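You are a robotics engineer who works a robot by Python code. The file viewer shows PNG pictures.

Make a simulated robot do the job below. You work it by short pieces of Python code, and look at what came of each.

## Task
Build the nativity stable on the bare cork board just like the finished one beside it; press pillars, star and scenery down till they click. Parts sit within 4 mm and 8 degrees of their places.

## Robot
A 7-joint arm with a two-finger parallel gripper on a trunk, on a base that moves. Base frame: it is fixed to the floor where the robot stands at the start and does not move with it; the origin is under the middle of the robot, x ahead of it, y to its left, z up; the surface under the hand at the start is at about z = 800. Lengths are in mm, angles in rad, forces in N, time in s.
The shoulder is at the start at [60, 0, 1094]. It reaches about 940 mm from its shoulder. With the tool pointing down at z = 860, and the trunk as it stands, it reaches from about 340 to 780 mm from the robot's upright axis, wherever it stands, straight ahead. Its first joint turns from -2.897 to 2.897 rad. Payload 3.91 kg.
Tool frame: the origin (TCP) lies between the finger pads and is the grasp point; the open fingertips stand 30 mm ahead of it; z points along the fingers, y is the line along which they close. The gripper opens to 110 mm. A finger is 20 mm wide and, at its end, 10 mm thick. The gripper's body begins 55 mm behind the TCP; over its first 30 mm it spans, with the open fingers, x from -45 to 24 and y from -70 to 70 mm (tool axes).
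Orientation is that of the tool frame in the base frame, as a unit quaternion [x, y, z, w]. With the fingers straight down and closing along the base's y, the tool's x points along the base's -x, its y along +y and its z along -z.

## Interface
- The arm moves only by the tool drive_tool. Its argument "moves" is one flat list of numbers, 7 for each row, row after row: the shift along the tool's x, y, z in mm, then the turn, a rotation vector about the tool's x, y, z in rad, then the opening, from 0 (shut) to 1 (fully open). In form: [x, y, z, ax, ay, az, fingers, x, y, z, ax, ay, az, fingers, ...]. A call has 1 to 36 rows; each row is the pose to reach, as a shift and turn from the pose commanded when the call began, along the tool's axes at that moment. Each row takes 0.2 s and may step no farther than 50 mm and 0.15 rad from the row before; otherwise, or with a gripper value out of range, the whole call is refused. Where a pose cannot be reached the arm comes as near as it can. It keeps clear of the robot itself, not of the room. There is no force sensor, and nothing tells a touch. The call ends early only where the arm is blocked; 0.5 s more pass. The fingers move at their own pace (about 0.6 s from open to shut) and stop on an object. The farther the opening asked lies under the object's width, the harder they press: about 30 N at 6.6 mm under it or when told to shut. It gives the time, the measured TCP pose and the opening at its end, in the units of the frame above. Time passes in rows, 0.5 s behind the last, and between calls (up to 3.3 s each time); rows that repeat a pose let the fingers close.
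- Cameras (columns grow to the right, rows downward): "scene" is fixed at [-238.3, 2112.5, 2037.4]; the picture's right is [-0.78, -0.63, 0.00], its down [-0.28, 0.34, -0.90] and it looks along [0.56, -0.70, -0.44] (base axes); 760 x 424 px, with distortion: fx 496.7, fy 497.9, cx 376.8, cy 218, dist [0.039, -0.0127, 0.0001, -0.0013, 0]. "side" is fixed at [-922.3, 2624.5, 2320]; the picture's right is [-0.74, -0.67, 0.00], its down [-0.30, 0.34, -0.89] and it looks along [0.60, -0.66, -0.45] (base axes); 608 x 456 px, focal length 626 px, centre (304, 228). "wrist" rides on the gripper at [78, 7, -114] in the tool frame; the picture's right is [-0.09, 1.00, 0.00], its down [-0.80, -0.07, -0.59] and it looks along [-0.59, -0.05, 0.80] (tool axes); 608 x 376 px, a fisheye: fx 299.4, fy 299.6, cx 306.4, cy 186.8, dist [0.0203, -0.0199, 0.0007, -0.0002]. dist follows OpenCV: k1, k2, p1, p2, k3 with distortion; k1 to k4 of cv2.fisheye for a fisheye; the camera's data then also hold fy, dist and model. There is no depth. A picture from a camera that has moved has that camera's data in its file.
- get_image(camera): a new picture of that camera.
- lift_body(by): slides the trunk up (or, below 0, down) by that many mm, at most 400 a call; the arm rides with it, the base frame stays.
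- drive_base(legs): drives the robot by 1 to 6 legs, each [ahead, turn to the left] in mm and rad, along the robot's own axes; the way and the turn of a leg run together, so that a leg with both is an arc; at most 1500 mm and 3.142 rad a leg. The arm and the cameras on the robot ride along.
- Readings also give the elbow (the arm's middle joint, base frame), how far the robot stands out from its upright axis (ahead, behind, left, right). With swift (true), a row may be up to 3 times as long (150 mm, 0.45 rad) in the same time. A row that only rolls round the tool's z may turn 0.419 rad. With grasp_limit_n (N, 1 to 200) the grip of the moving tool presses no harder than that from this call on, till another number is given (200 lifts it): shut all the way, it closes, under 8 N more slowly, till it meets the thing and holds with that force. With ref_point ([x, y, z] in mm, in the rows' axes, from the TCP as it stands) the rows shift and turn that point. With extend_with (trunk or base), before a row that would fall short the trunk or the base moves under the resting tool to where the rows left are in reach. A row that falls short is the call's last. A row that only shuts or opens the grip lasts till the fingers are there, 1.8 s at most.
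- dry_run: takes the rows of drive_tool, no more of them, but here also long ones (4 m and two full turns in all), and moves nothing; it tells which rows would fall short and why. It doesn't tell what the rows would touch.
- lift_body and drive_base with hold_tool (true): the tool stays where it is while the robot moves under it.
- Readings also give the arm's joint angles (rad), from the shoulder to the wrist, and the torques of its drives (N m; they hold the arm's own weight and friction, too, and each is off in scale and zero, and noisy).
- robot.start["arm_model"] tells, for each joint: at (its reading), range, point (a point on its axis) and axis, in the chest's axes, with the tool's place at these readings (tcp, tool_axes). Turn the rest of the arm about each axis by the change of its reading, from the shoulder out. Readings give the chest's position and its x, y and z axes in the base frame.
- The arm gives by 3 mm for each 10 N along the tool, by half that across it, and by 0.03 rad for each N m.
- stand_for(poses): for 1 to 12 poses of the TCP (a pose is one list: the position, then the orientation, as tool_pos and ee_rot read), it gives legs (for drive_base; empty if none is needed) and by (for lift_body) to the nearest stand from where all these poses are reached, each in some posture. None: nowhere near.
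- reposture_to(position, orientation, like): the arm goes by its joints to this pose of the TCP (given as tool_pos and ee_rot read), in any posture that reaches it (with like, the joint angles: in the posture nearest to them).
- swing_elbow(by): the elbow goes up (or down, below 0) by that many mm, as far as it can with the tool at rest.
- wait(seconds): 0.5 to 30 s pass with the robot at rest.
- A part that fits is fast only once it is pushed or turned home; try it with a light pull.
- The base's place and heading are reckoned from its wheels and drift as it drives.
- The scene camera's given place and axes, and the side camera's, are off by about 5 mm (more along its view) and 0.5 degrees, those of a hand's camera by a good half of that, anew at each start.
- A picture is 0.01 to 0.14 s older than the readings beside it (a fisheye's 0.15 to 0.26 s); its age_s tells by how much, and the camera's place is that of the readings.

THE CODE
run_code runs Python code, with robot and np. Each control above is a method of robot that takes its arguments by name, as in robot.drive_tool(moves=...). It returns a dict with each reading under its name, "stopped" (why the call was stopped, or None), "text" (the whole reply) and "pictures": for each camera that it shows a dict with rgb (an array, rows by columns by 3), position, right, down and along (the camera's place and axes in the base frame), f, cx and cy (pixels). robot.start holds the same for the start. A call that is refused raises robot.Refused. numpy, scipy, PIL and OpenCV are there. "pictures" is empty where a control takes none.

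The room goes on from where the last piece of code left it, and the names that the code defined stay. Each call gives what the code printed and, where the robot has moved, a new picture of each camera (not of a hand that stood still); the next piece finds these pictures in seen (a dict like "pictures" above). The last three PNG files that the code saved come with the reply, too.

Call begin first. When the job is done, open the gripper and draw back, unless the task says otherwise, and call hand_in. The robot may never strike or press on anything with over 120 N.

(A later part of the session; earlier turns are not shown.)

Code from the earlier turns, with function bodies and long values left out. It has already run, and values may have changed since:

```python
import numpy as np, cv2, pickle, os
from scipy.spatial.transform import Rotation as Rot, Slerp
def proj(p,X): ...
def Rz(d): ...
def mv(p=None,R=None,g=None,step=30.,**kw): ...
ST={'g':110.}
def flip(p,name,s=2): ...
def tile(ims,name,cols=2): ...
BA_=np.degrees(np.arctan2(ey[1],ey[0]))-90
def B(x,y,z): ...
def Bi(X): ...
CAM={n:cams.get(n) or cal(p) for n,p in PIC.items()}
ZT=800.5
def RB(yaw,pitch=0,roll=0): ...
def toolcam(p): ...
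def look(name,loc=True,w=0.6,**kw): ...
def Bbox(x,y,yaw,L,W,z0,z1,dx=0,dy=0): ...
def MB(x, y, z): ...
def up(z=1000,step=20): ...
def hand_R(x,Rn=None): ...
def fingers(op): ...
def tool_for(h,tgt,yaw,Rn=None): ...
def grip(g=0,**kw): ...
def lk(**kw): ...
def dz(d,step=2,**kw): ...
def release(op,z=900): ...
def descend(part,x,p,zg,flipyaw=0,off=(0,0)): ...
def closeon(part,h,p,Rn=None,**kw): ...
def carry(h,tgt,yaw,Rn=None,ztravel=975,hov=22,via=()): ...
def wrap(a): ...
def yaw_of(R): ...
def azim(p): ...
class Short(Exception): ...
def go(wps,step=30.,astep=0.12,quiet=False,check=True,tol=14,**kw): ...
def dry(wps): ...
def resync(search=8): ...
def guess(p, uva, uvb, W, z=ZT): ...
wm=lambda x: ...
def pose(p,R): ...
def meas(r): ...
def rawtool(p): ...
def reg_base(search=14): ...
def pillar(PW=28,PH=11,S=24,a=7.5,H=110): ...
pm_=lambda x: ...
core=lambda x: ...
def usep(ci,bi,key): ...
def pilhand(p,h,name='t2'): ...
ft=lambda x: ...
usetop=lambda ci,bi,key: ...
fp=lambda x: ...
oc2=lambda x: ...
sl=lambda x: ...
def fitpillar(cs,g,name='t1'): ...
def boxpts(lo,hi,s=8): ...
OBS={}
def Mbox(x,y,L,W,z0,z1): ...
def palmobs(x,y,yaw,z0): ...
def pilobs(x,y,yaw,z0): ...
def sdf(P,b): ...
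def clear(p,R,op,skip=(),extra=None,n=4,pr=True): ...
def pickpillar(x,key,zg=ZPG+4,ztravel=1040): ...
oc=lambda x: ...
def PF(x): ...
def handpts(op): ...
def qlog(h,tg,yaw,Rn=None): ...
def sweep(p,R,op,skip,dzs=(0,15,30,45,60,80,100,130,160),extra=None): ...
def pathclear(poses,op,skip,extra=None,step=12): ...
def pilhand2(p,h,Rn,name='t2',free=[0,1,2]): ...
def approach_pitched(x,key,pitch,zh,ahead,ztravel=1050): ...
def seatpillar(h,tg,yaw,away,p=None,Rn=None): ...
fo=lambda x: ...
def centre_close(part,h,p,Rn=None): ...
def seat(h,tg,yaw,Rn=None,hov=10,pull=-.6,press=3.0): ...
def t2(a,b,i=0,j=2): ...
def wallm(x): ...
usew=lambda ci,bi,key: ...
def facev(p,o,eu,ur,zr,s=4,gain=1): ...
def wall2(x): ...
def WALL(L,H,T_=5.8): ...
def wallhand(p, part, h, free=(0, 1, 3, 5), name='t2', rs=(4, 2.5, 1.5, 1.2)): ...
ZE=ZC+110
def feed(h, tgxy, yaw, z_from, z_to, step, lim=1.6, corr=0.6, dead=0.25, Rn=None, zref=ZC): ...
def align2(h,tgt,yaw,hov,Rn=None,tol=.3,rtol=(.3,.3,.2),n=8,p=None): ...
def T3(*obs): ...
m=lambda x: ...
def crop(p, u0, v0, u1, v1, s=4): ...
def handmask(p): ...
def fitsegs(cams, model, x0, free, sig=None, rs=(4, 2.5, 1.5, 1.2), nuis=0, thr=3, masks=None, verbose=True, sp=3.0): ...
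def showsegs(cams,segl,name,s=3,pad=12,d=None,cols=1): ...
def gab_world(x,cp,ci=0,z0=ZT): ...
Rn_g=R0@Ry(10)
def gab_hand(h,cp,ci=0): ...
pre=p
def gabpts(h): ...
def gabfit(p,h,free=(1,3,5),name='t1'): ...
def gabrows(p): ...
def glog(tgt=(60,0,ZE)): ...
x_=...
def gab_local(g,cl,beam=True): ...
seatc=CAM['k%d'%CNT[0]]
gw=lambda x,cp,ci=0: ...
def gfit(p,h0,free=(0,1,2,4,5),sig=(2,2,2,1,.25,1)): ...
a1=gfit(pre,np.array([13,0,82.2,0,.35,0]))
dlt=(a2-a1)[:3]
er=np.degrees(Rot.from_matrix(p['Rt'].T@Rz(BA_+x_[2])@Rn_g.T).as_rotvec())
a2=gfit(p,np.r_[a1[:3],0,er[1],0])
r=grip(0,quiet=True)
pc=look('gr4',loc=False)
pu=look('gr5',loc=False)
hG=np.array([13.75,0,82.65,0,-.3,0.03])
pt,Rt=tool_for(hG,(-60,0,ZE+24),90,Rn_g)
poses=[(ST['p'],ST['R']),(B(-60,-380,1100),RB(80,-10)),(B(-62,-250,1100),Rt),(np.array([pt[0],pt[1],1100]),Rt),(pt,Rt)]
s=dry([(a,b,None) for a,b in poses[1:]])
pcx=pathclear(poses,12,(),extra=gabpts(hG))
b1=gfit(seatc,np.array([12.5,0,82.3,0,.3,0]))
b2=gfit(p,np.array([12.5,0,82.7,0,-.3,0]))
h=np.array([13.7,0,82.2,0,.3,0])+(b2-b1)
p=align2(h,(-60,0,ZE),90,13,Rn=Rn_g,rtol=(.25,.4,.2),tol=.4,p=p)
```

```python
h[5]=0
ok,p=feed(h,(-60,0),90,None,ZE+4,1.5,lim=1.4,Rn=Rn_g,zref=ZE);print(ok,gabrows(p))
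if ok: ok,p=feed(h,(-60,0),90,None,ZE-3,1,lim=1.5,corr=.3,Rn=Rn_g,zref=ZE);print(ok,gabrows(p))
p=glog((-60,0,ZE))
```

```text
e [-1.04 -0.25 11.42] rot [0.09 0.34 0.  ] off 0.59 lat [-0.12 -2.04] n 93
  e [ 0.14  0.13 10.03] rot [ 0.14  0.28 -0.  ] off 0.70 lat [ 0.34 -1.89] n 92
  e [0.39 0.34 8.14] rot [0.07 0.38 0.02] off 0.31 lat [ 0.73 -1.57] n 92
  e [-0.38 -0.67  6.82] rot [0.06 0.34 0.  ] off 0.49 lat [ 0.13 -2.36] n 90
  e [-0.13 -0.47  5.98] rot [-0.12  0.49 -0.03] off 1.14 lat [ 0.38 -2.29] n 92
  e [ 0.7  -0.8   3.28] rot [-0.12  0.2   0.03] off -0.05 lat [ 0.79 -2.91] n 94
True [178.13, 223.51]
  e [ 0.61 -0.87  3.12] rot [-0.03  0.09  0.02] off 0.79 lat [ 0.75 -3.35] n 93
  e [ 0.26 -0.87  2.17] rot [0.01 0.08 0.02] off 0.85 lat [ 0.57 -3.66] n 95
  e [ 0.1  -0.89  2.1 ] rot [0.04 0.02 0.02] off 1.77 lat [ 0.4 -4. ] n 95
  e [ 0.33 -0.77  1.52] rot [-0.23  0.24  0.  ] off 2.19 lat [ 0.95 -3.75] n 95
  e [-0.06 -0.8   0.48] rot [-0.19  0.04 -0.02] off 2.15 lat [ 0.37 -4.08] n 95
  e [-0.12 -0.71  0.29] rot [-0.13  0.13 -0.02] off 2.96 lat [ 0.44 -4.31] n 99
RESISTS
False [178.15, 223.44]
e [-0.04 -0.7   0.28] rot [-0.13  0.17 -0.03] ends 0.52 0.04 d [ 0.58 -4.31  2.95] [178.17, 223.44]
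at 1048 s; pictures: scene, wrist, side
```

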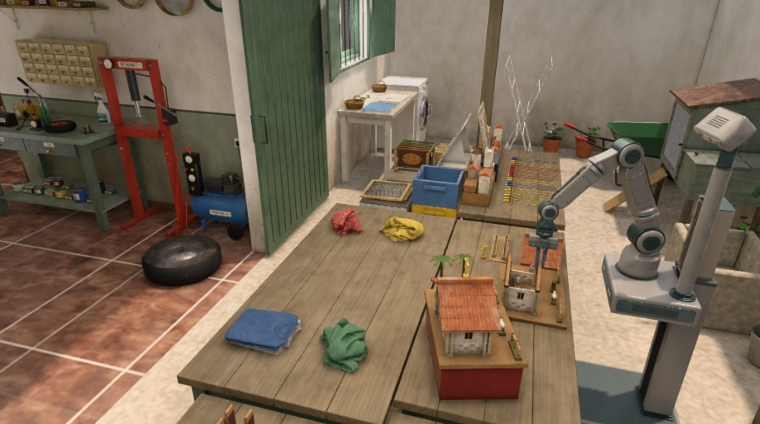

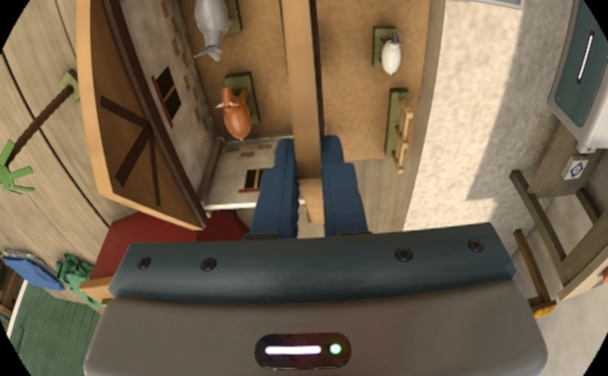

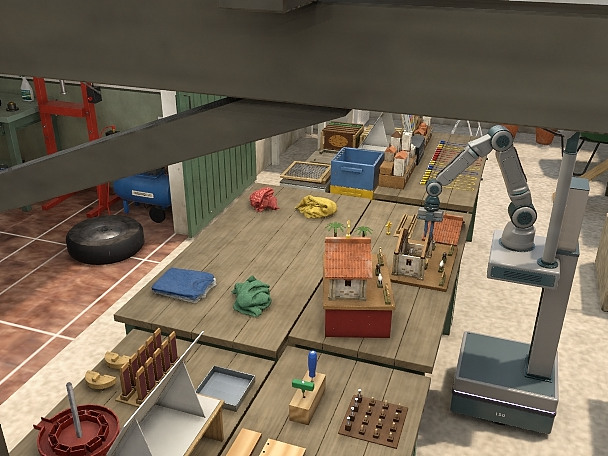

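```python
tF=(-60,0,ZE)
mv(ST['p']+Rz(BA_)@[0,-2.3,0],step=1,quiet=True);p=glog(tF)
dz(-1.5,1);p=glog(tF)
dz(3.3,1);p=glog(tF)
release(30,1090);OBS['gableF']=[Bbox(-60,0,90,250,17,ZE,ZE+30),Bbox(-60,0,90,170,13,ZE,ZE+55),Bbox(-60,0,90,80,13,ZE,ZE+78)]
poses=[(ST['p'],ST['R']),(B(-20,-250,1080),RB(80,-10)),(B(-10,-215,985),RB(85,-45))]
print(pathclear(poses,70,()),dry([(a,b,None) for a,b in poses[1:]]))
```

```text
e [ 0.01 -0.78  0.07] rot [0.01 0.09 0.01] ends 0.06 0.09 d [ 0.51 -2.28  2.75] [178.13, 223.32]
e [-0.01 -0.75  0.11] rot [-0.    0.08  0.02] ends 0.11 0.10 d [ 0.47 -2.23  4.28] [178.11, 223.36]
e [-0.11 -0.86  0.15] rot [0.17 0.19 0.08] ends -0.19 0.48 d [ 0.54 -2.59  1.02] [178.18, 223.35]
[(55.6, 'finger', 'gableF'), (59.2, 'finger', 'well'), (69.4, 'finger', 'gableB')] every row is in reach
at 1055 s; pictures: scene, wrist, side
```

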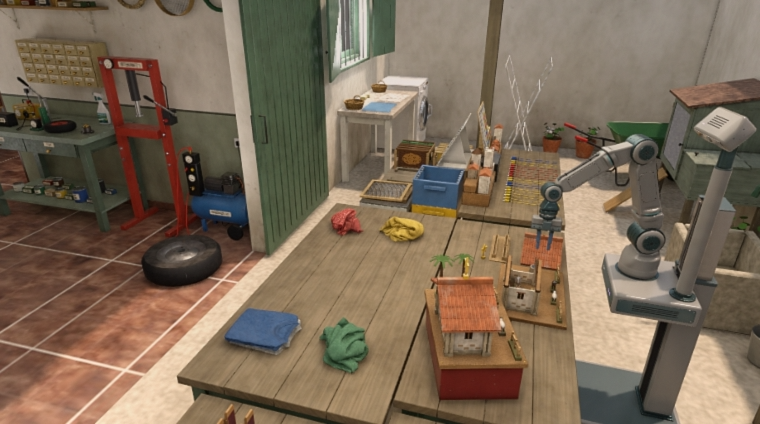

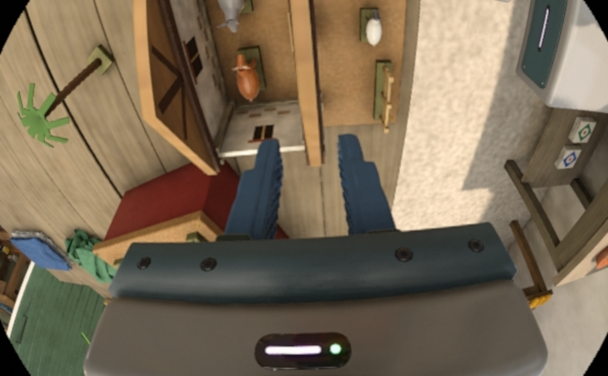

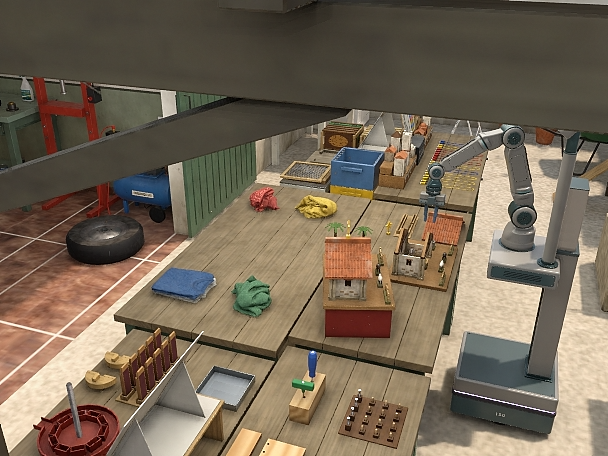

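```python
go([(a,b,70) for a,b in poses[1:]],quiet=True);p=look('gs1');flip(p,'t2')
ims=[]
for xx in (-60,60):
    im=facev(p,B(xx,-121,ZE),Rz(BA_)@[1,0,0],(-30,30),(-25,35),8,1.4)
    for z_ in (0,12): cv2.line(im,(0,(35-z_)*8),(60,(35-z_)*8),(0,255,255),1);cv2.line(im,(420,(35-z_)*8),(480,(35-z_)*8),(0,255,255),1)
    ims.append(im)
tile(ims,'t1',2)
```

```text
locate n 34 inl 33 med px 0.10 corr [ 1.07 -0.8  -0.32  0.02 -0.03 -0.07]
at 1059 s; pictures: scene, wrist, side, t2.png, t1.png
```

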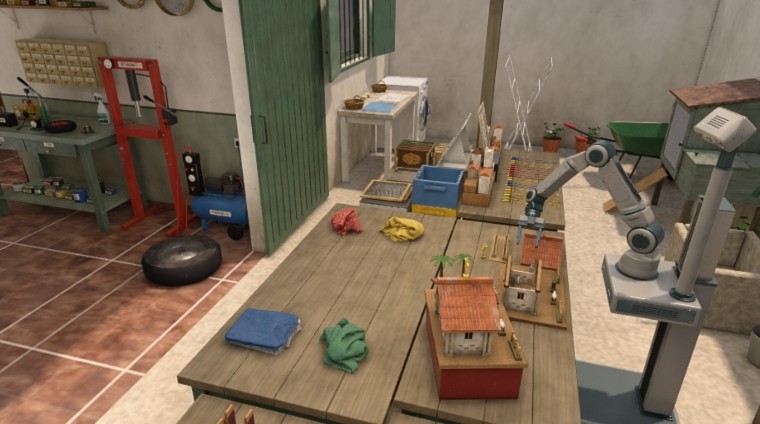

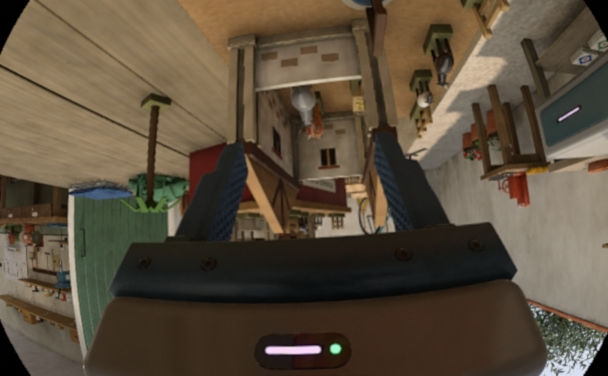

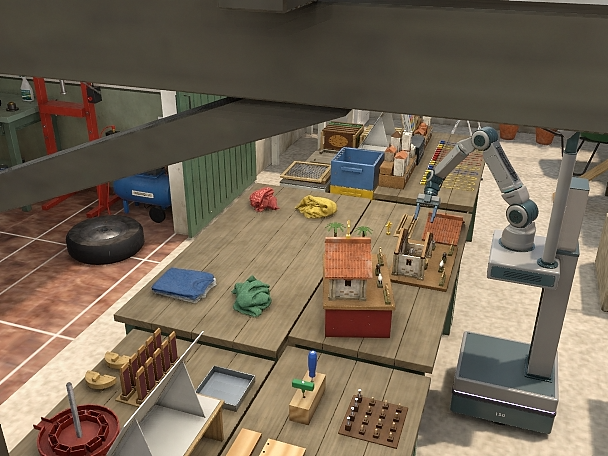

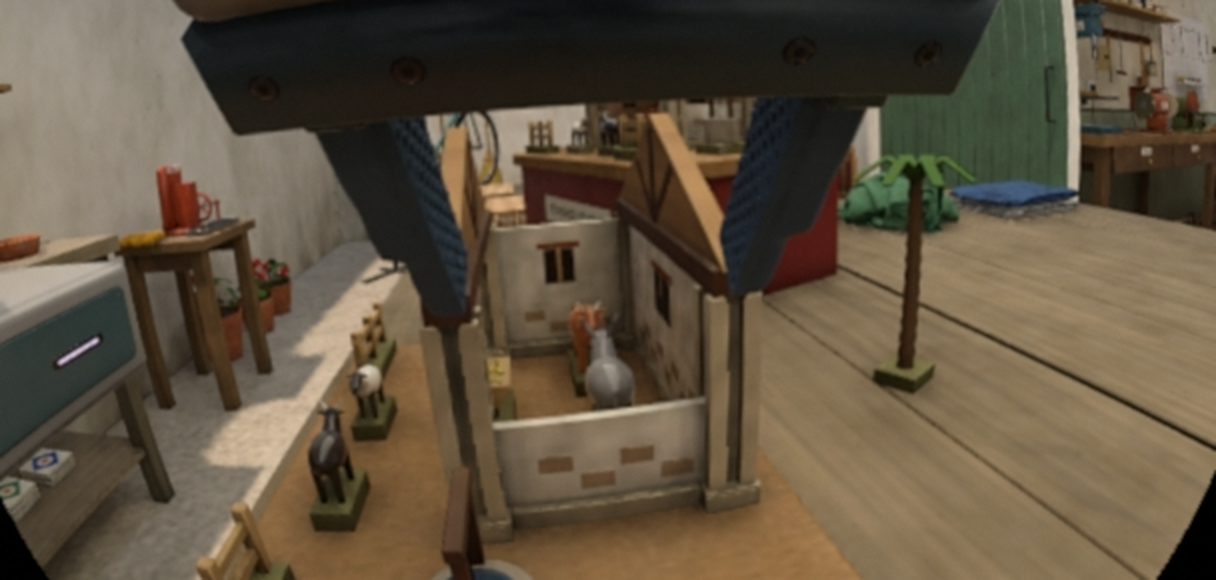

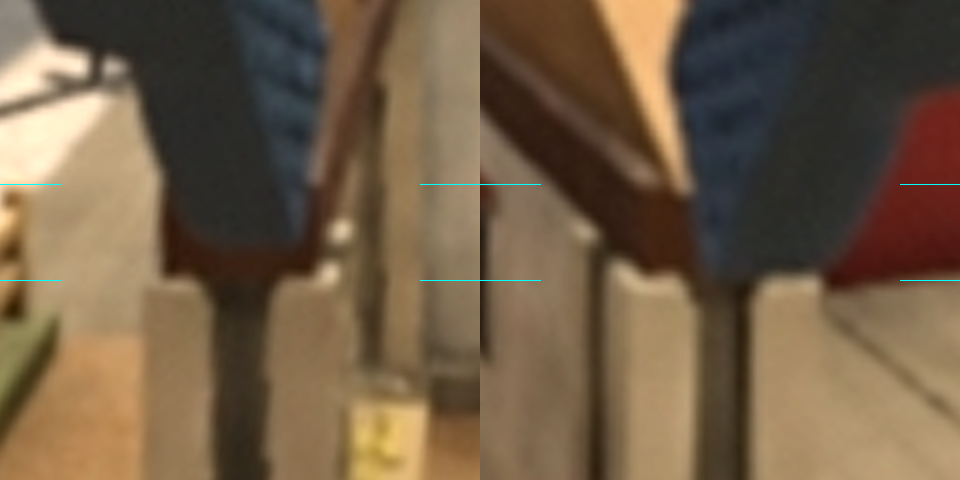

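```python
pk=Bi(np.array([498.39,-97.67,906.74]));print(pk)
seq=[('ro1',B(-20,-330,1060),RB(90,0),90),('ro2',B(pk[0]-40,pk[1],1040),RB(0,0),None),('ro3',B(pk[0]+110,pk[1],1000),RB(0,0),None)]
cur=(ST['p'],ST['R'])
for n,pos,R,g in seq:
    print(pathclear([cur,(pos,R)],90,()));cur=(pos,R)
s=dry([(a[1],a[2],None) for a in seq]);print(s)
for n,pos,R,g in seq:
    mv(pos,R,g,quiet=True);p=look(n);flip(p,'t_'+n)
```

```text
[ -90.26 -443.37  906.74]
[(58.4, 'finger', 'gableF'), (59.2, 'finger', 'well'), (68.9, 'finger', 'gableB')]
[(104.5, 'finger', 'roof'), (165.0, 'finger', 'well'), (186.9, 'finger', 'fenceR')]
[(64.5, 'finger', 'roof'), (149.5, 'body', 'roof'), (149.8, 'finger', 'rack')]
every row is in reach
locate n 79 inl 79 med px 0.08 corr [ 1.02  0.67 -1.18 -0.01 -0.07  0.04]
locate n 19 inl 19 med px 0.06 corr [-0.   -0.06 -0.86 -0.03  0.05 -0.06]
locate n 36 inl 36 med px 0.09 corr [ 0.62 -0.9  -0.69 -0.02 -0.02 -0.1 ]
at 1068 s; pictures: scene, wrist, side, t_ro1.png, t_ro2.png, t_ro3.png
```

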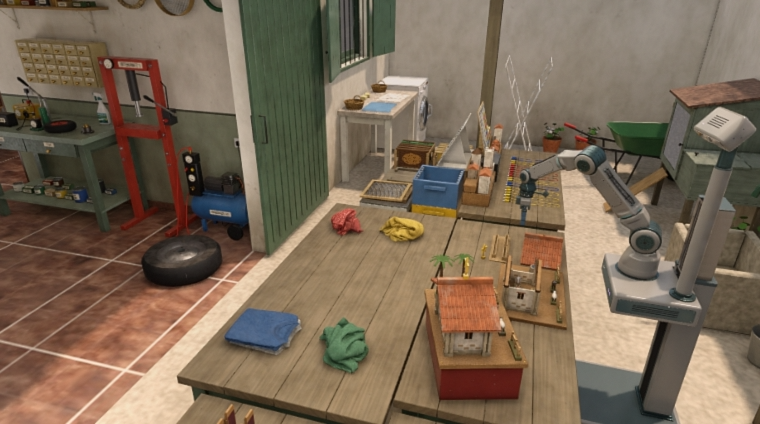

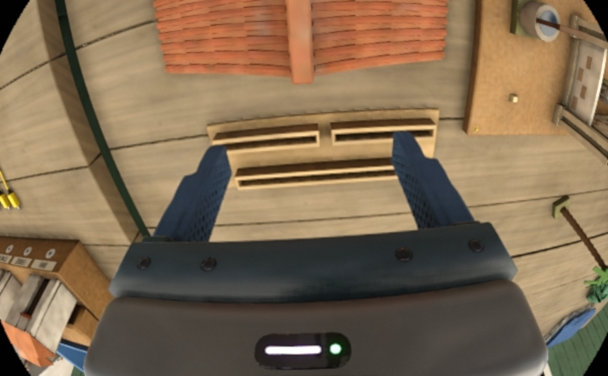

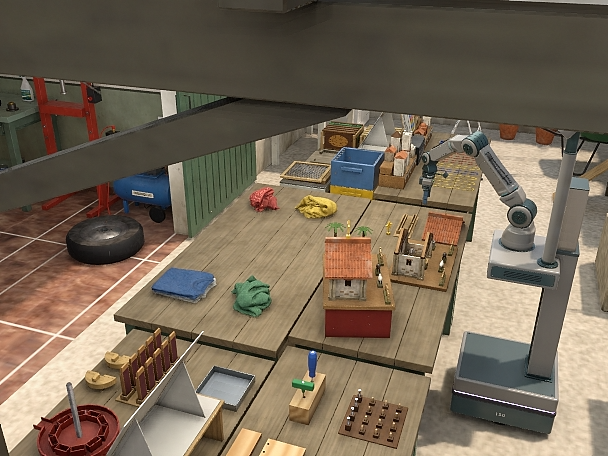

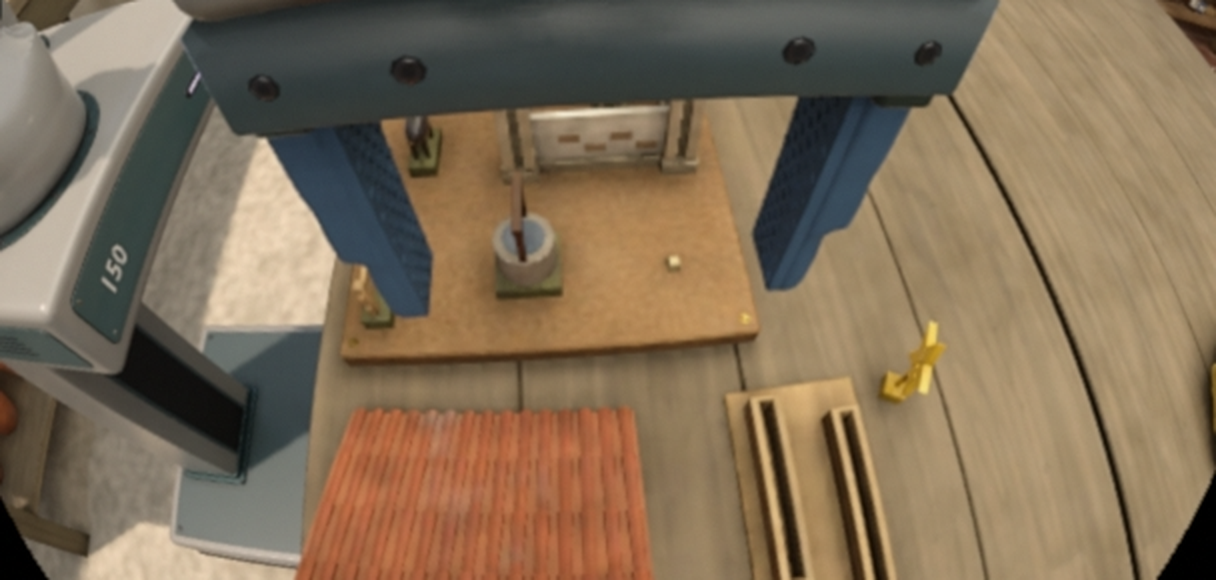

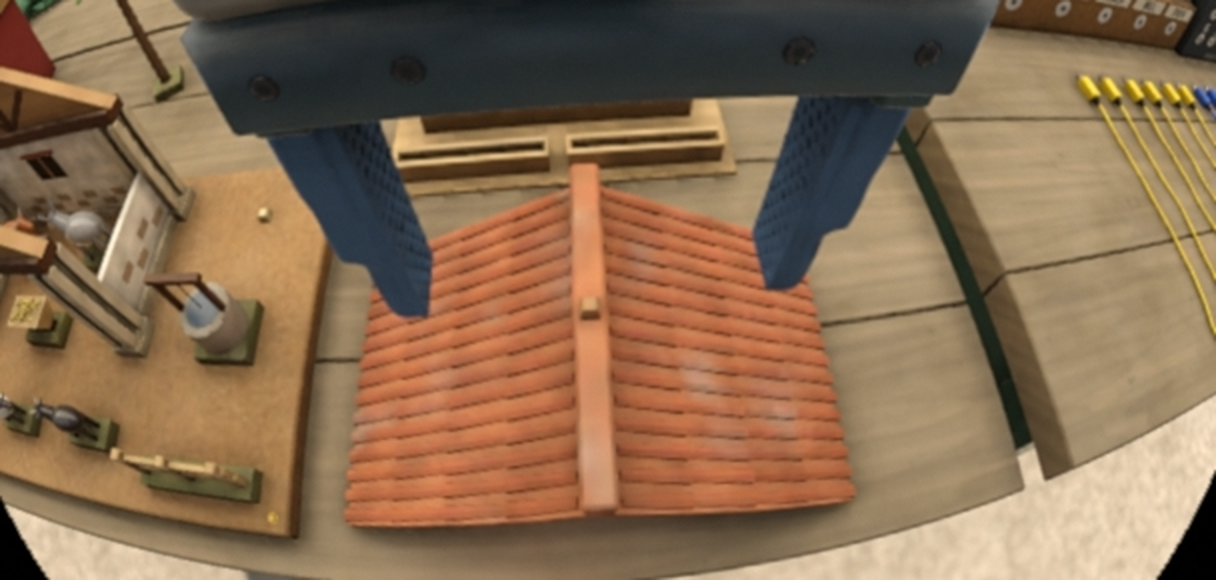

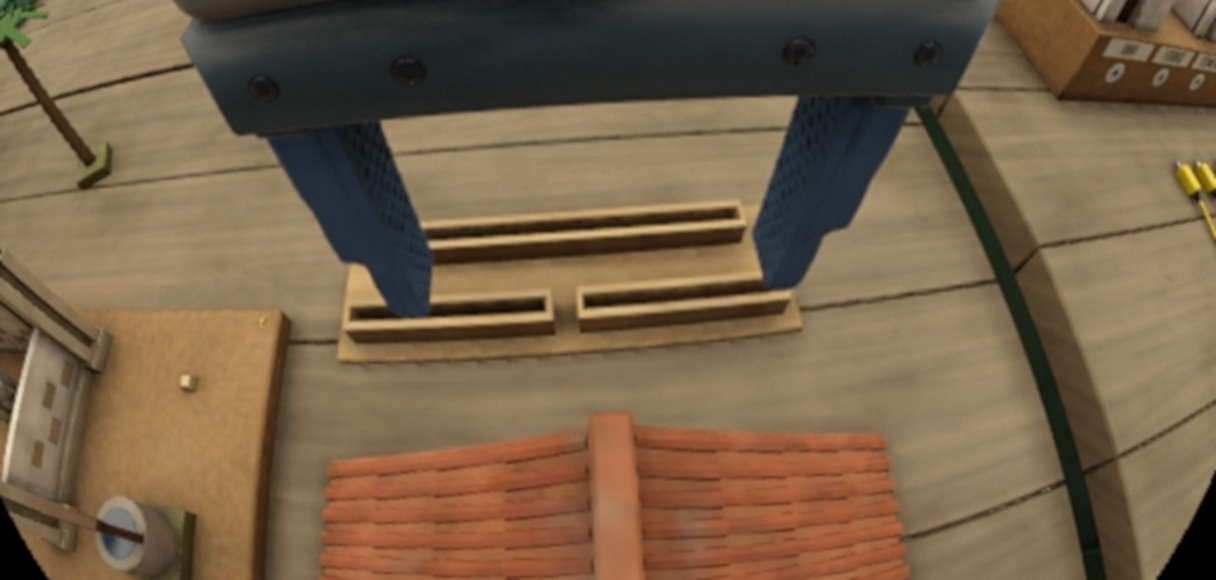

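```python
def ridge_local(g,cl):
    L,W,Ht,Pw,Ph=g;A=lambda *a:np.array(a,float);S=[]
    for s_ in(-1,1):
        S.append((A(-L/2,s_*W/2,Ht),A(L/2,s_*W/2,Ht)));S.append((A(s_*L/2,-W/2,Ht),A(s_*L/2,W/2,Ht)))
        S.append((A(-Pw/2,s_*Pw/2,Ht+Ph),A(Pw/2,s_*Pw/2,Ht+Ph)));S.append((A(s_*Pw/2,-Pw/2,Ht+Ph),A(s_*Pw/2,Pw/2,Ht+Ph)))
    return S
def ridge_world(x,cp,ci=0,z0=ZT):
    o=B(x[0],x[1],z0);R=Rz(BA_+x[2]);return [(o+R@a,o+R@b) for a,b in ridge_local(x[3:8],R.T@(cp-o))]
print(Bi(T3(('ro2',585,164),('ro3',611,412),('r3',463,479))[0]),Bi(T3(('ro2',600,510),('r3',882,445),('r4',706,127))[0]))
xr=np.array([-90.3,-443.4,0,172,15,98.5,6,8])
cams=[CAM[n] for n in('ro2','ro3','r3','r2','r4')]
xr,d=fitsegs(cams,ridge_world,xr,range(8),sig=[3,3,3,8,3,3,1,1],rs=(4,2.5,1.5,1.2),nuis=[.2,.2,.7,.7,.2],sp=4)
showsegs(cams[:4],[ridge_world(xr,c['position']) for c in cams[:4]],'t1',4,cols=2,d=d)
```

```text
[  -1.89 -445.99  904.19] [-179.04 -439.7   898.66]
fit [ -89.27 -442.64   -1.92  179.09   15.15  101.09    6.12    9.28] n 456 med 0.21 shift [[0.2, -0.0, 0.1], [-0.2, 0.0, -0.0], [-1.0, -0.6, 0.4], [-0.8, -0.7, -0.3], [0.1, 0.1, -0.1]]
at 1068 s; pictures: t1.png
```

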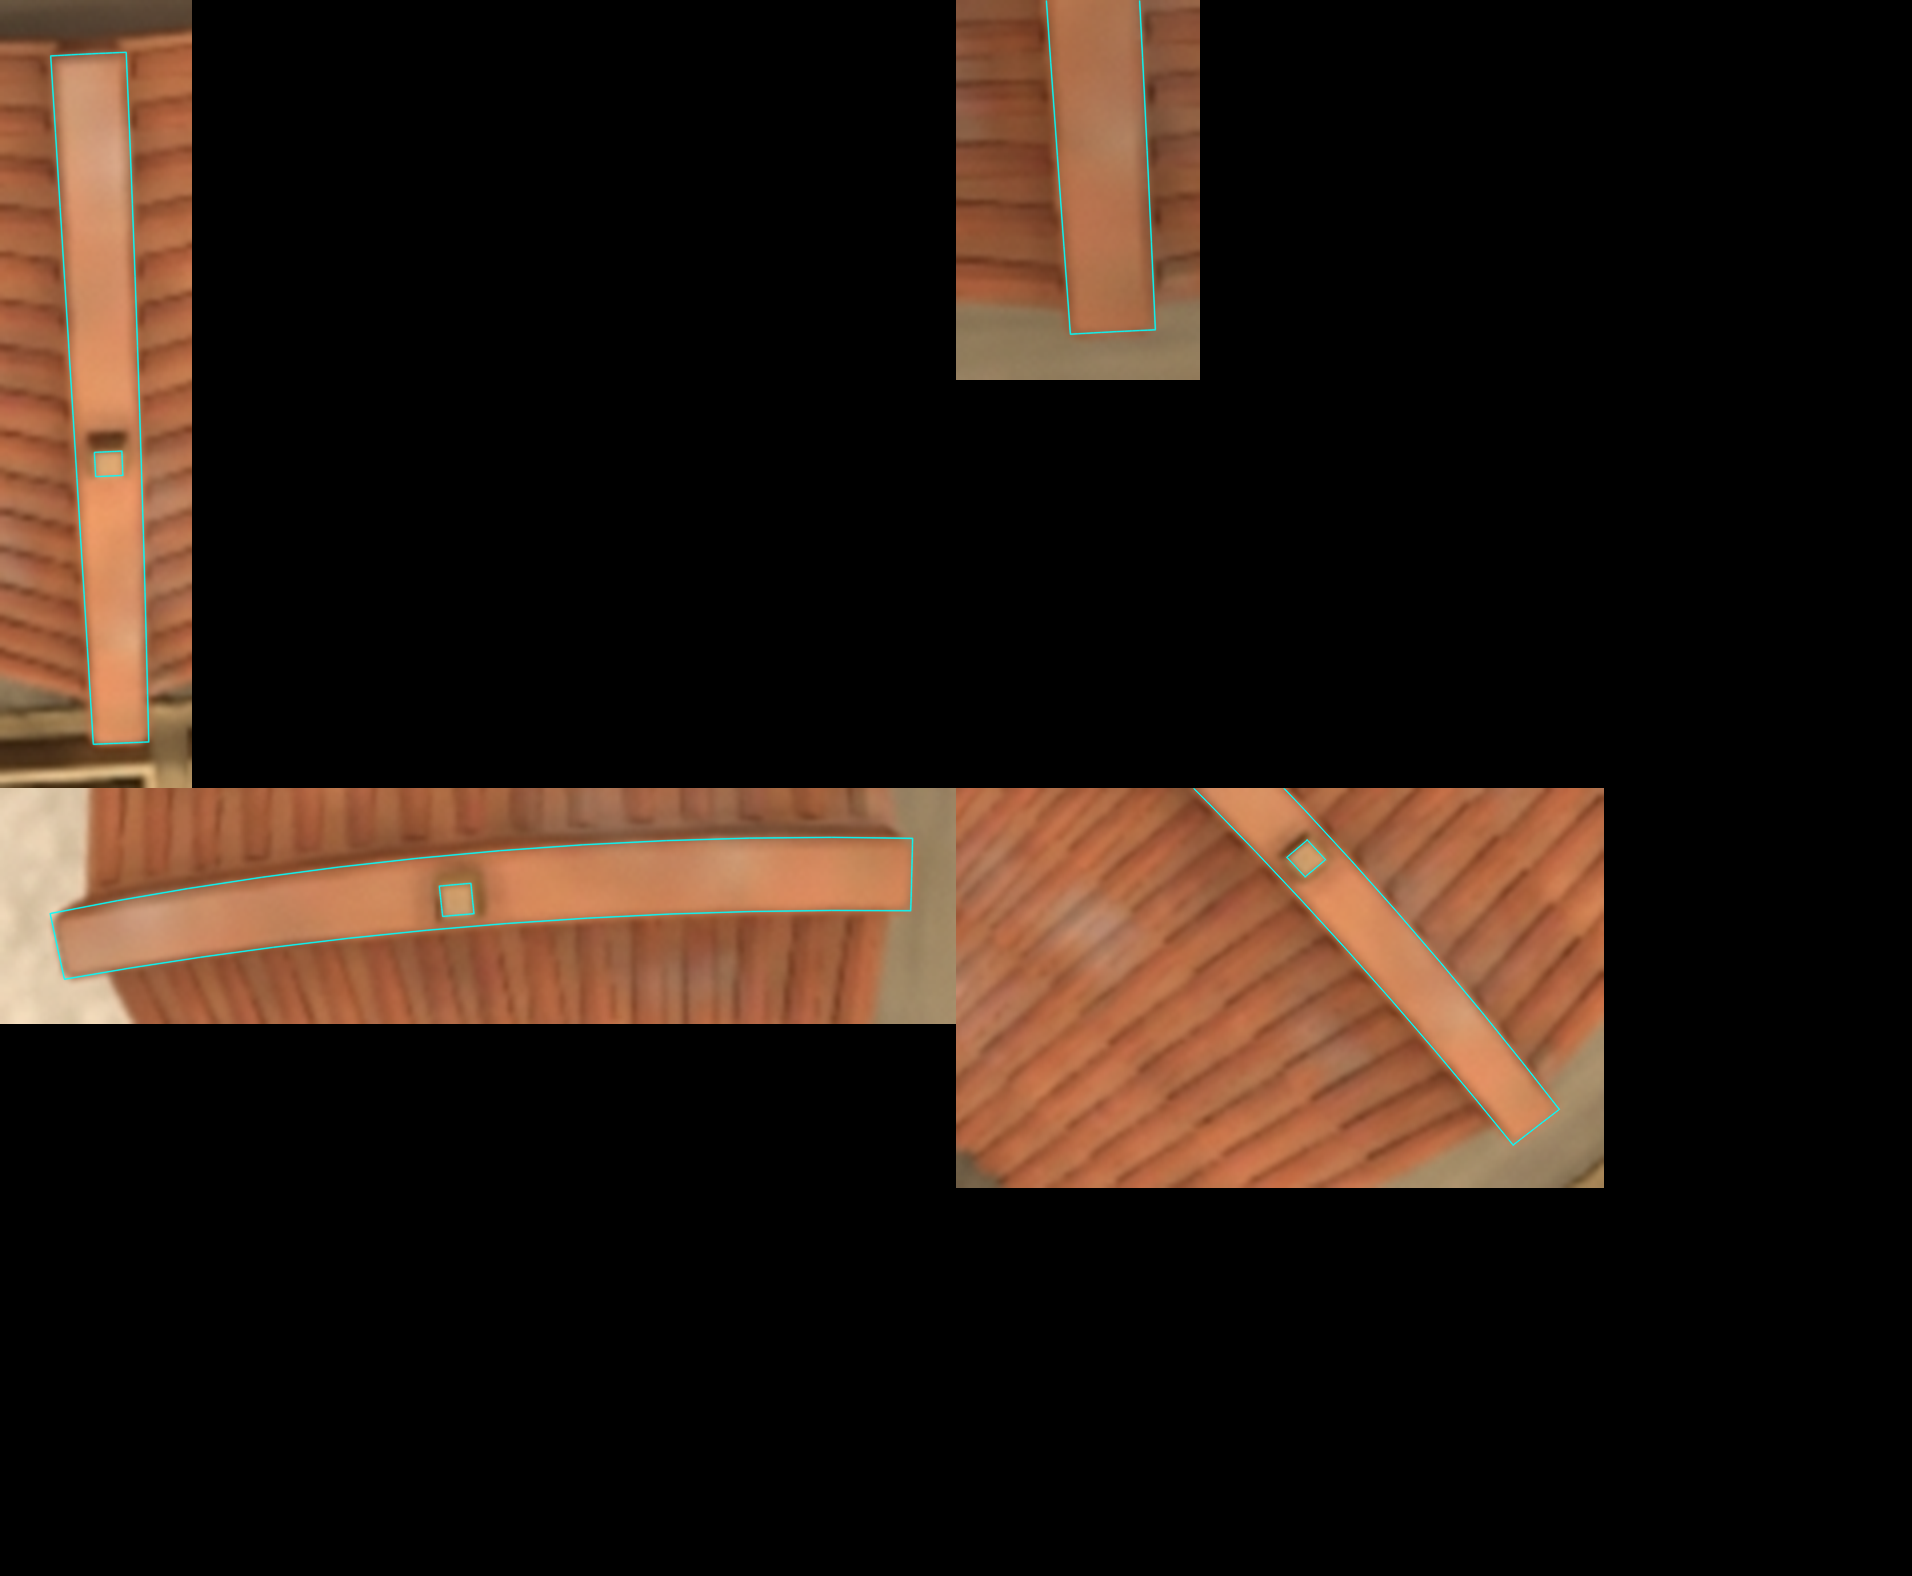

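```python
ims=[]
ex=MB(1,0,0)-MB(0,0,0)
for n in ('m6','m7'):
    im=facev(CAM[n],MB(0,-8,ZE),ex,(-130,130),(60,190),4,1.1)
    for u in (-90,0,90): cv2.line(im,((u+130)*4,0),((u+130)*4,520),(0,255,255),1)
    for z_ in (100,105,110): cv2.line(im,(0,(190-z_)*4),(130,(190-z_)*4),(0,255,255),1);cv2.line(im,(920,(190-z_)*4),(1040,(190-z_)*4),(0,255,255),1)
    ims.append(im)
tile(ims,'t1',1)
def slopev(c,F,sy,ztop,s=2.5):
    xs_=np.arange(-100,100,1/s);ys_=np.arange(0,160,1/s);X,Y=np.meshgrid(xs_,ys_)
    P=F(X.ravel(),sy*Y.ravel(),ztop-Y.ravel()*.528);m=proj(c,P).astype(np.float32).reshape(len(ys_),len(xs_),2)
    return cv2.remap(c['rgb'],m[...,0],m[...,1],cv2.INTER_CUBIC)
def Fm(x,y,z):
    o=MB(0,0,0);return o+np.c_[x,y,z]@np.array([MB(1,0,0)-o,MB(0,1,0)-o,[0,0,1]])
def Fr(x,y,z): return B(xr[0],xr[1],0)+np.c_[x,y,z]@Rz(BA_+xr[2]).T
tile([slopev(CAM['m6'],Fm,-1,ZE+87),slopev(CAM['ro2'],Fr,-1,ZT+85),slopev(CAM['ro2'],Fr,1,ZT+85)[:,::-1].copy()],'t2',3)
```

```text
at 1068 s; pictures: t1.png, t2.png
```

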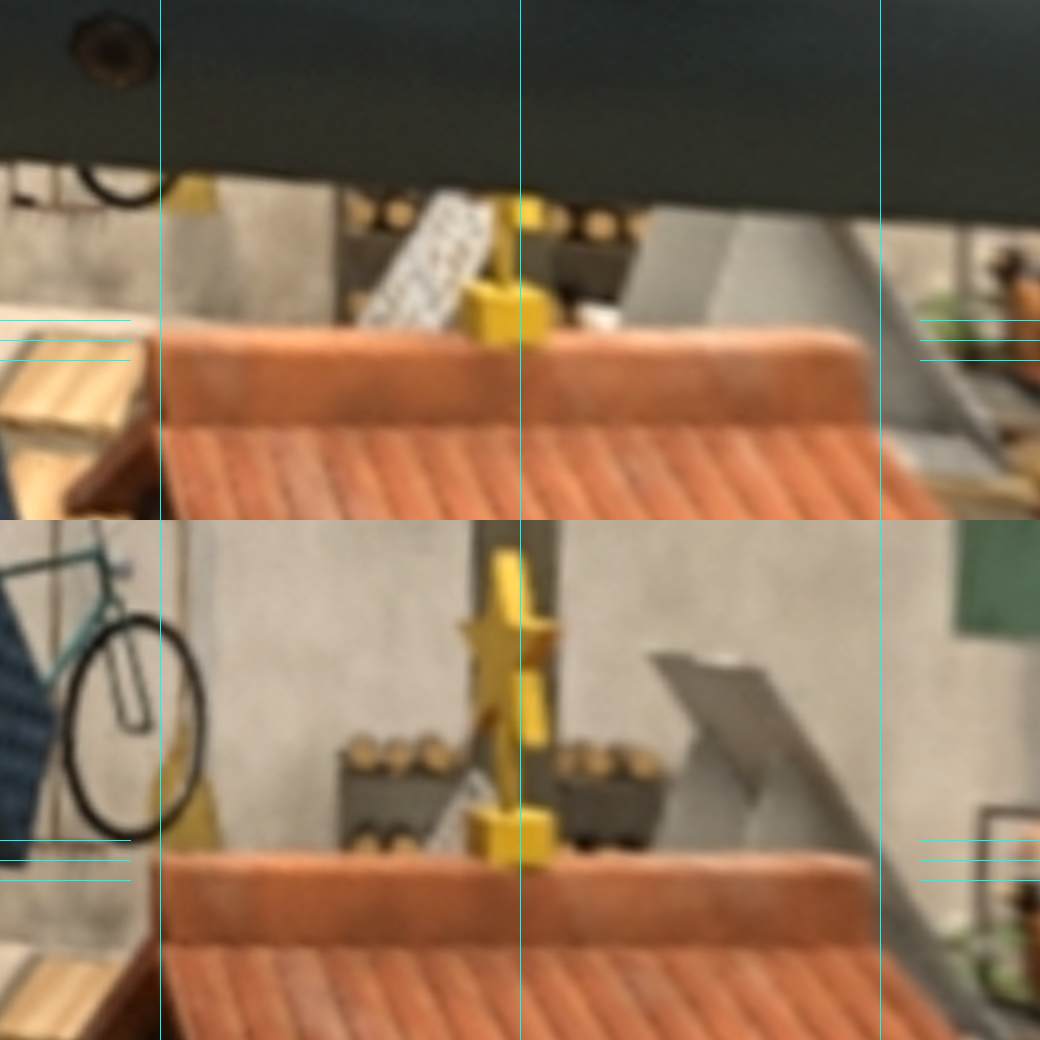

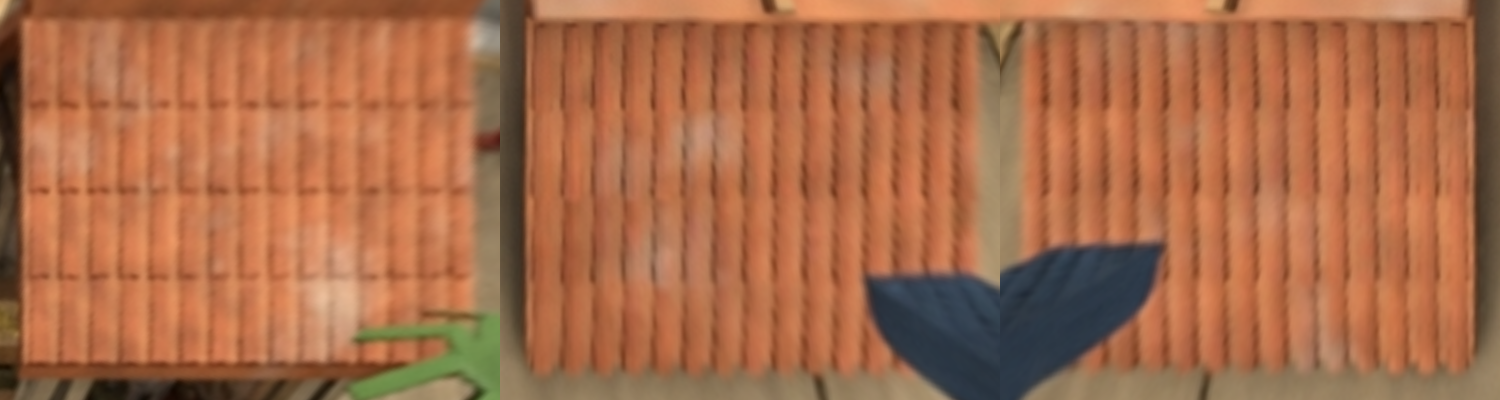

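```python
ZR=ZE+104
go([(B(-89,-443,1150),RB(0),32),(B(0,0,1150),RB(0),None)],quiet=True);p=lk();print((p['pt']-p['cmd_p'])@Rz(BA_),p.get('nloc'));CAM['rh0']=p
REH={}
for z_ in (1090,1066,1056):
    mv(B(0,0,z_),step=10,quiet=True);p=lk();er=np.degrees(Rot.from_matrix(Rz(-BA_)@p['Rt']@ST['R'].T@Rz(BA_)).as_rotvec())
    print(z_,(p['pt']-p['cmd_p'])@Rz(BA_),er,p.get('nloc'),p.get('corr'));REH[z_]=p
flip(p,'t2')
```

```text
[-1.17  0.35 -0.35] 54
1090 [ 0.1  -0.33  1.55] [0.24 0.04 0.03] 76 [ 0.42 -0.54  1.4  -0.   -0.06 -0.07]
1066 [-0.57 -0.15  1.25] [0.29 0.1  0.05] 86 [-0.72 -0.71  0.86 -0.04  0.03  0.09]
1056 [-0.08 -0.4   1.81] [0.25 0.06 0.05] 90 [ 0.28 -1.11  0.62 -0.06 -0.07  0.06]
at 1079 s; pictures: scene, wrist, side, t2.png
```

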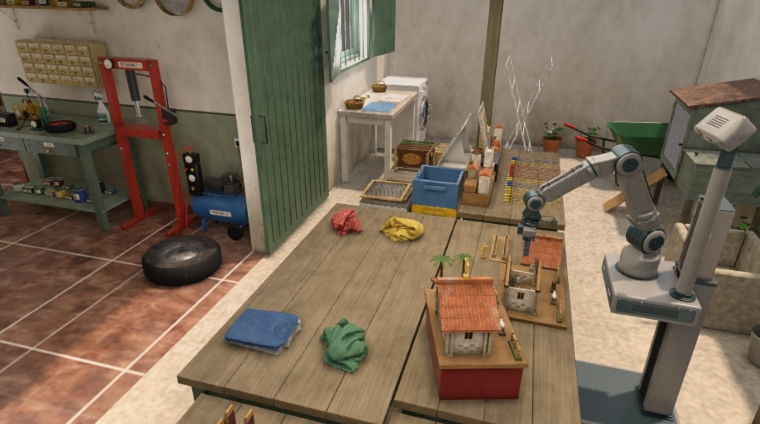

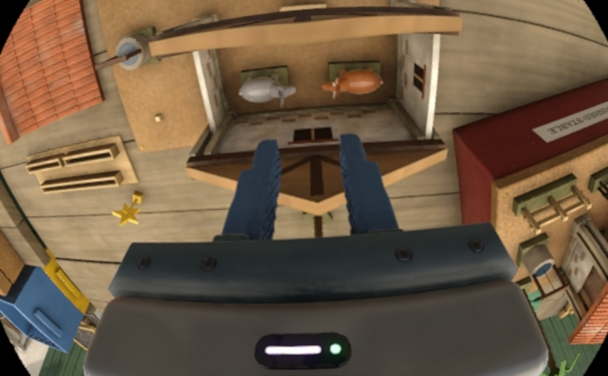

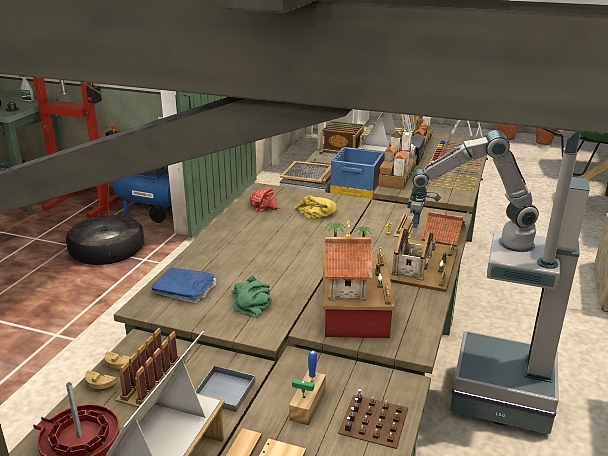

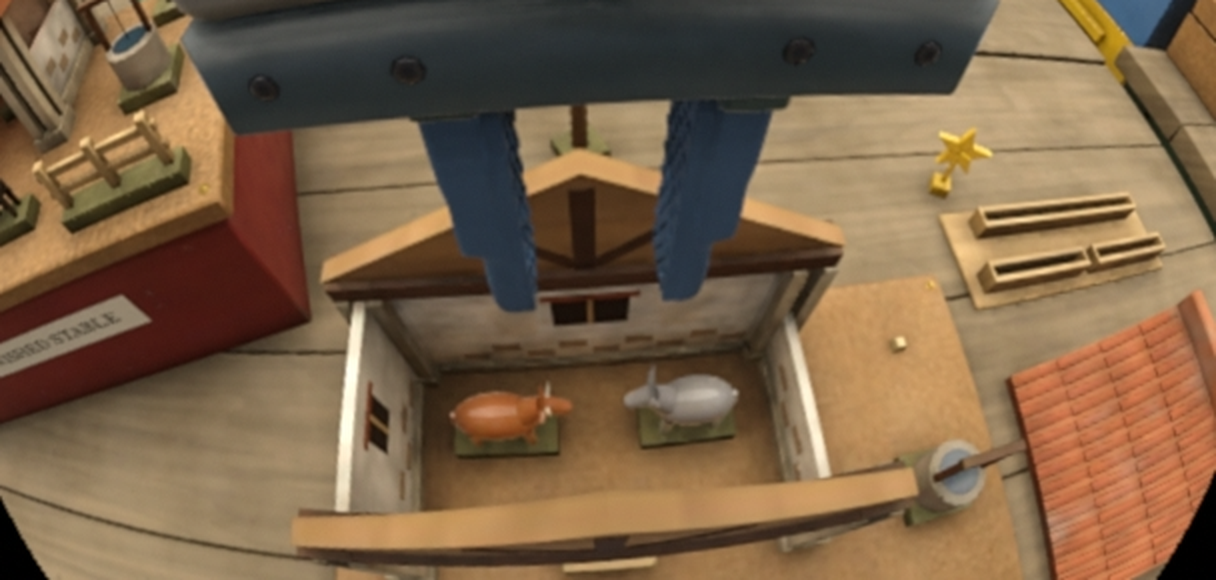

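```python
RID=np.array([179.5,15.2,101,6.1,9.2])
Rr=RB(xr[2]);ztop=ZT+101
go([up(1120,20),(B(xr[0],xr[1],1120),Rr,34),(B(xr[0],xr[1],ztop+50),None,None,20)],quiet=True);p=lk();print(p.get('nloc'),Bi(p['pt']))
x_,_=fitsegs([p],ridge_world,np.r_[xr[:3],RID],[0,1,2],rs=(3,2,1.5,1.2),sp=4)
dd=p['cmd_p']-p['pt']
go([(B(x_[0],x_[1],ztop+15)+dd,RB(x_[2]),None,6)],quiet=True);p=lk();print(p.get('nloc'),Bi(p['pt']),Bi(p['cmd_p']))
def ridge_hand(h,cp,ci=0):
    # h: centre of the ridge's top in the tool frame
    R=hand_R(h);o=h[:3]-R@[0,0,RID[2]]
    return [(o+R@a,o+R@b) for a,b in ridge_local(RID,R.T@(cp-o))]
h=np.r_[p['Rt'].T@(B(x_[0],x_[1],ztop)-p['pt']),0,0,0];print(h)
def rfit(p,h,free=(0,1,2,5),name='t1',sig=(2,2,1,1,.5,1)):
    tc=toolcam(p);x,_=fitsegs([tc],ridge_hand,h,free,sig=sig,rs=(3,2,1.5,1.2),masks=[handmask(p)],sp=3)
    if name: showsegs([tc],[ridge_hand(x,tc['position'])],name,4)
    return x
h=rfit(p,h)
```

```text
30 [ -88.16 -444.12  950.67]
fit [ -88.61 -442.58   -2.01  179.5    15.2   101.      6.1     9.2 ] n 98 med 0.30 shift 
29 [ -89.38 -441.69  916.79] [ -89.73 -441.09  917.33]
[-0.83 -0.91 15.28  0.    0.    0.  ]
fit [ 2.72 -0.62  9.75  0.    0.    0.15] n 145 med 0.30 shift
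at 1088 s; pictures: scene, wrist, side, t1.png
```

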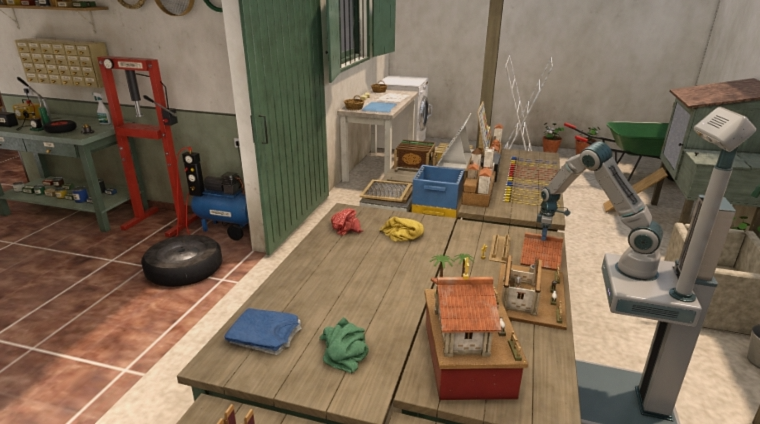

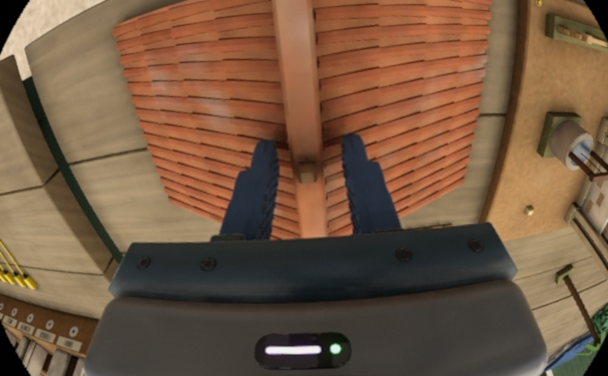

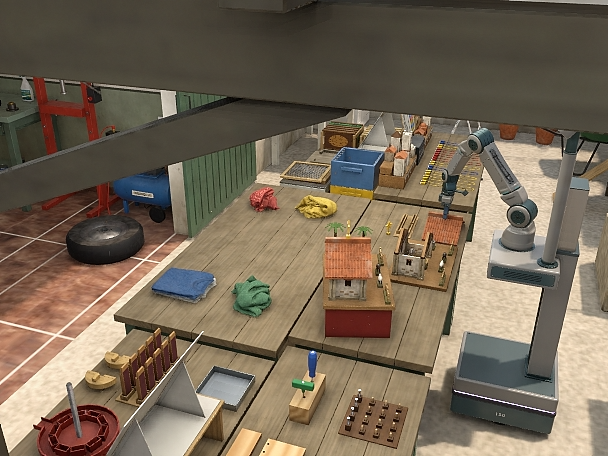

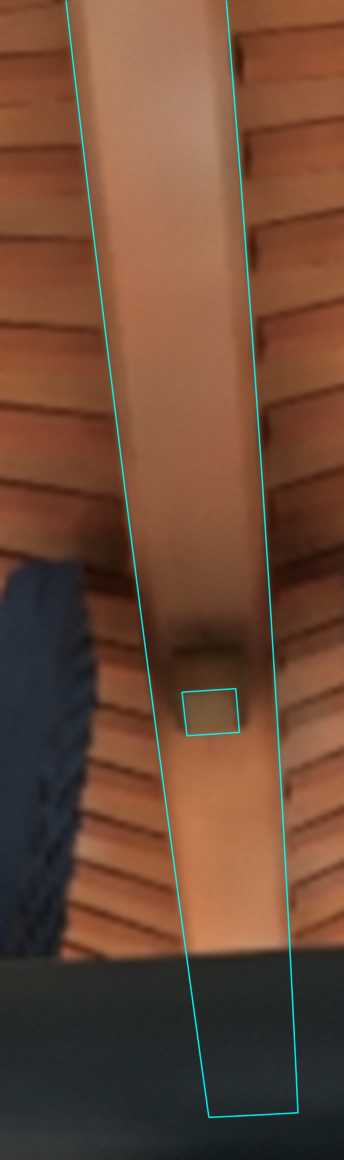

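```python
h=np.array([-.83,-.7,15.3,0,0,0]);RID[1]=16
h=rfit(p,h,free=(0,1,5),name='t2');pre=p
r=grip(0,quiet=True);print(r['opening']);OBS.pop('roof')
pc=lk()
go([up(ST['p'][2]+12,3)],quiet=True);pu=lk();print(pu['opening'],pu['pt']-pu['cmd_p'],pu.get('nloc'))
def shift_between(a,b,boxes):
    o=[]
    for x0,y0,x1,y1 in boxes:
        A=cv2.cvtColor(a['rgb'][y0:y1,x0:x1],cv2.COLOR_RGB2GRAY).astype(np.float32);B_=cv2.cvtColor(b['rgb'][y0-8:y1+8,x0-8:x1+8],cv2.COLOR_RGB2GRAY).astype(np.float32)
        hp=lambda I:I-cv2.GaussianBlur(I,(0,0),4)
        r_=cv2.matchTemplate(hp(B_),hp(A),cv2.TM_CCOEFF_NORMED);j,i=np.unravel_index(r_.argmax(),r_.shape)
        f=lambda a,b,c:(a-c)/(2*(a-2*b+c))
        dx=i-8+(f(*r_[j,i-1:i+2]) if 0<i<16 else 0);dy=j-8+(f(*r_[j-1:j+2,i]) if 0<j<16 else 0)
        o.append((round(float(dx),2),round(float(dy),2),round(float(r_.max()),2)))
    return o
RBX=[(140,30,220,100),(400,20,470,90),(175,120,235,185),(395,110,450,170),(230,20,270,110),(325,20,380,110)]
print(shift_between(pre,pc,RBX));print(shift_between(pc,pu,RBX))
```

```text
fit [-1.09 -0.98 15.3   0.    0.    0.23] n 145 med 0.25 shift 
15.6
15.6 [ 1.07 -0.64 -1.17] 30
[(1.22, -0.18, 0.95), (1.48, 0.07, 0.98), (1.86, -0.01, 0.98), (1.28, 0.09, 0.98), (2.75, -0.15, 0.95), (1.85, -0.03, 0.97)]
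[(0.01, 0.04, 0.98), (-0.16, -0.07, 0.98), (0.02, 0.0, 0.99), (-0.04, -0.03, 0.99), (-0.13, 0.02, 0.98), (-0.09, -0.02, 0.98)]
at 1091 s; pictures: scene, wrist, side, t2.png
```

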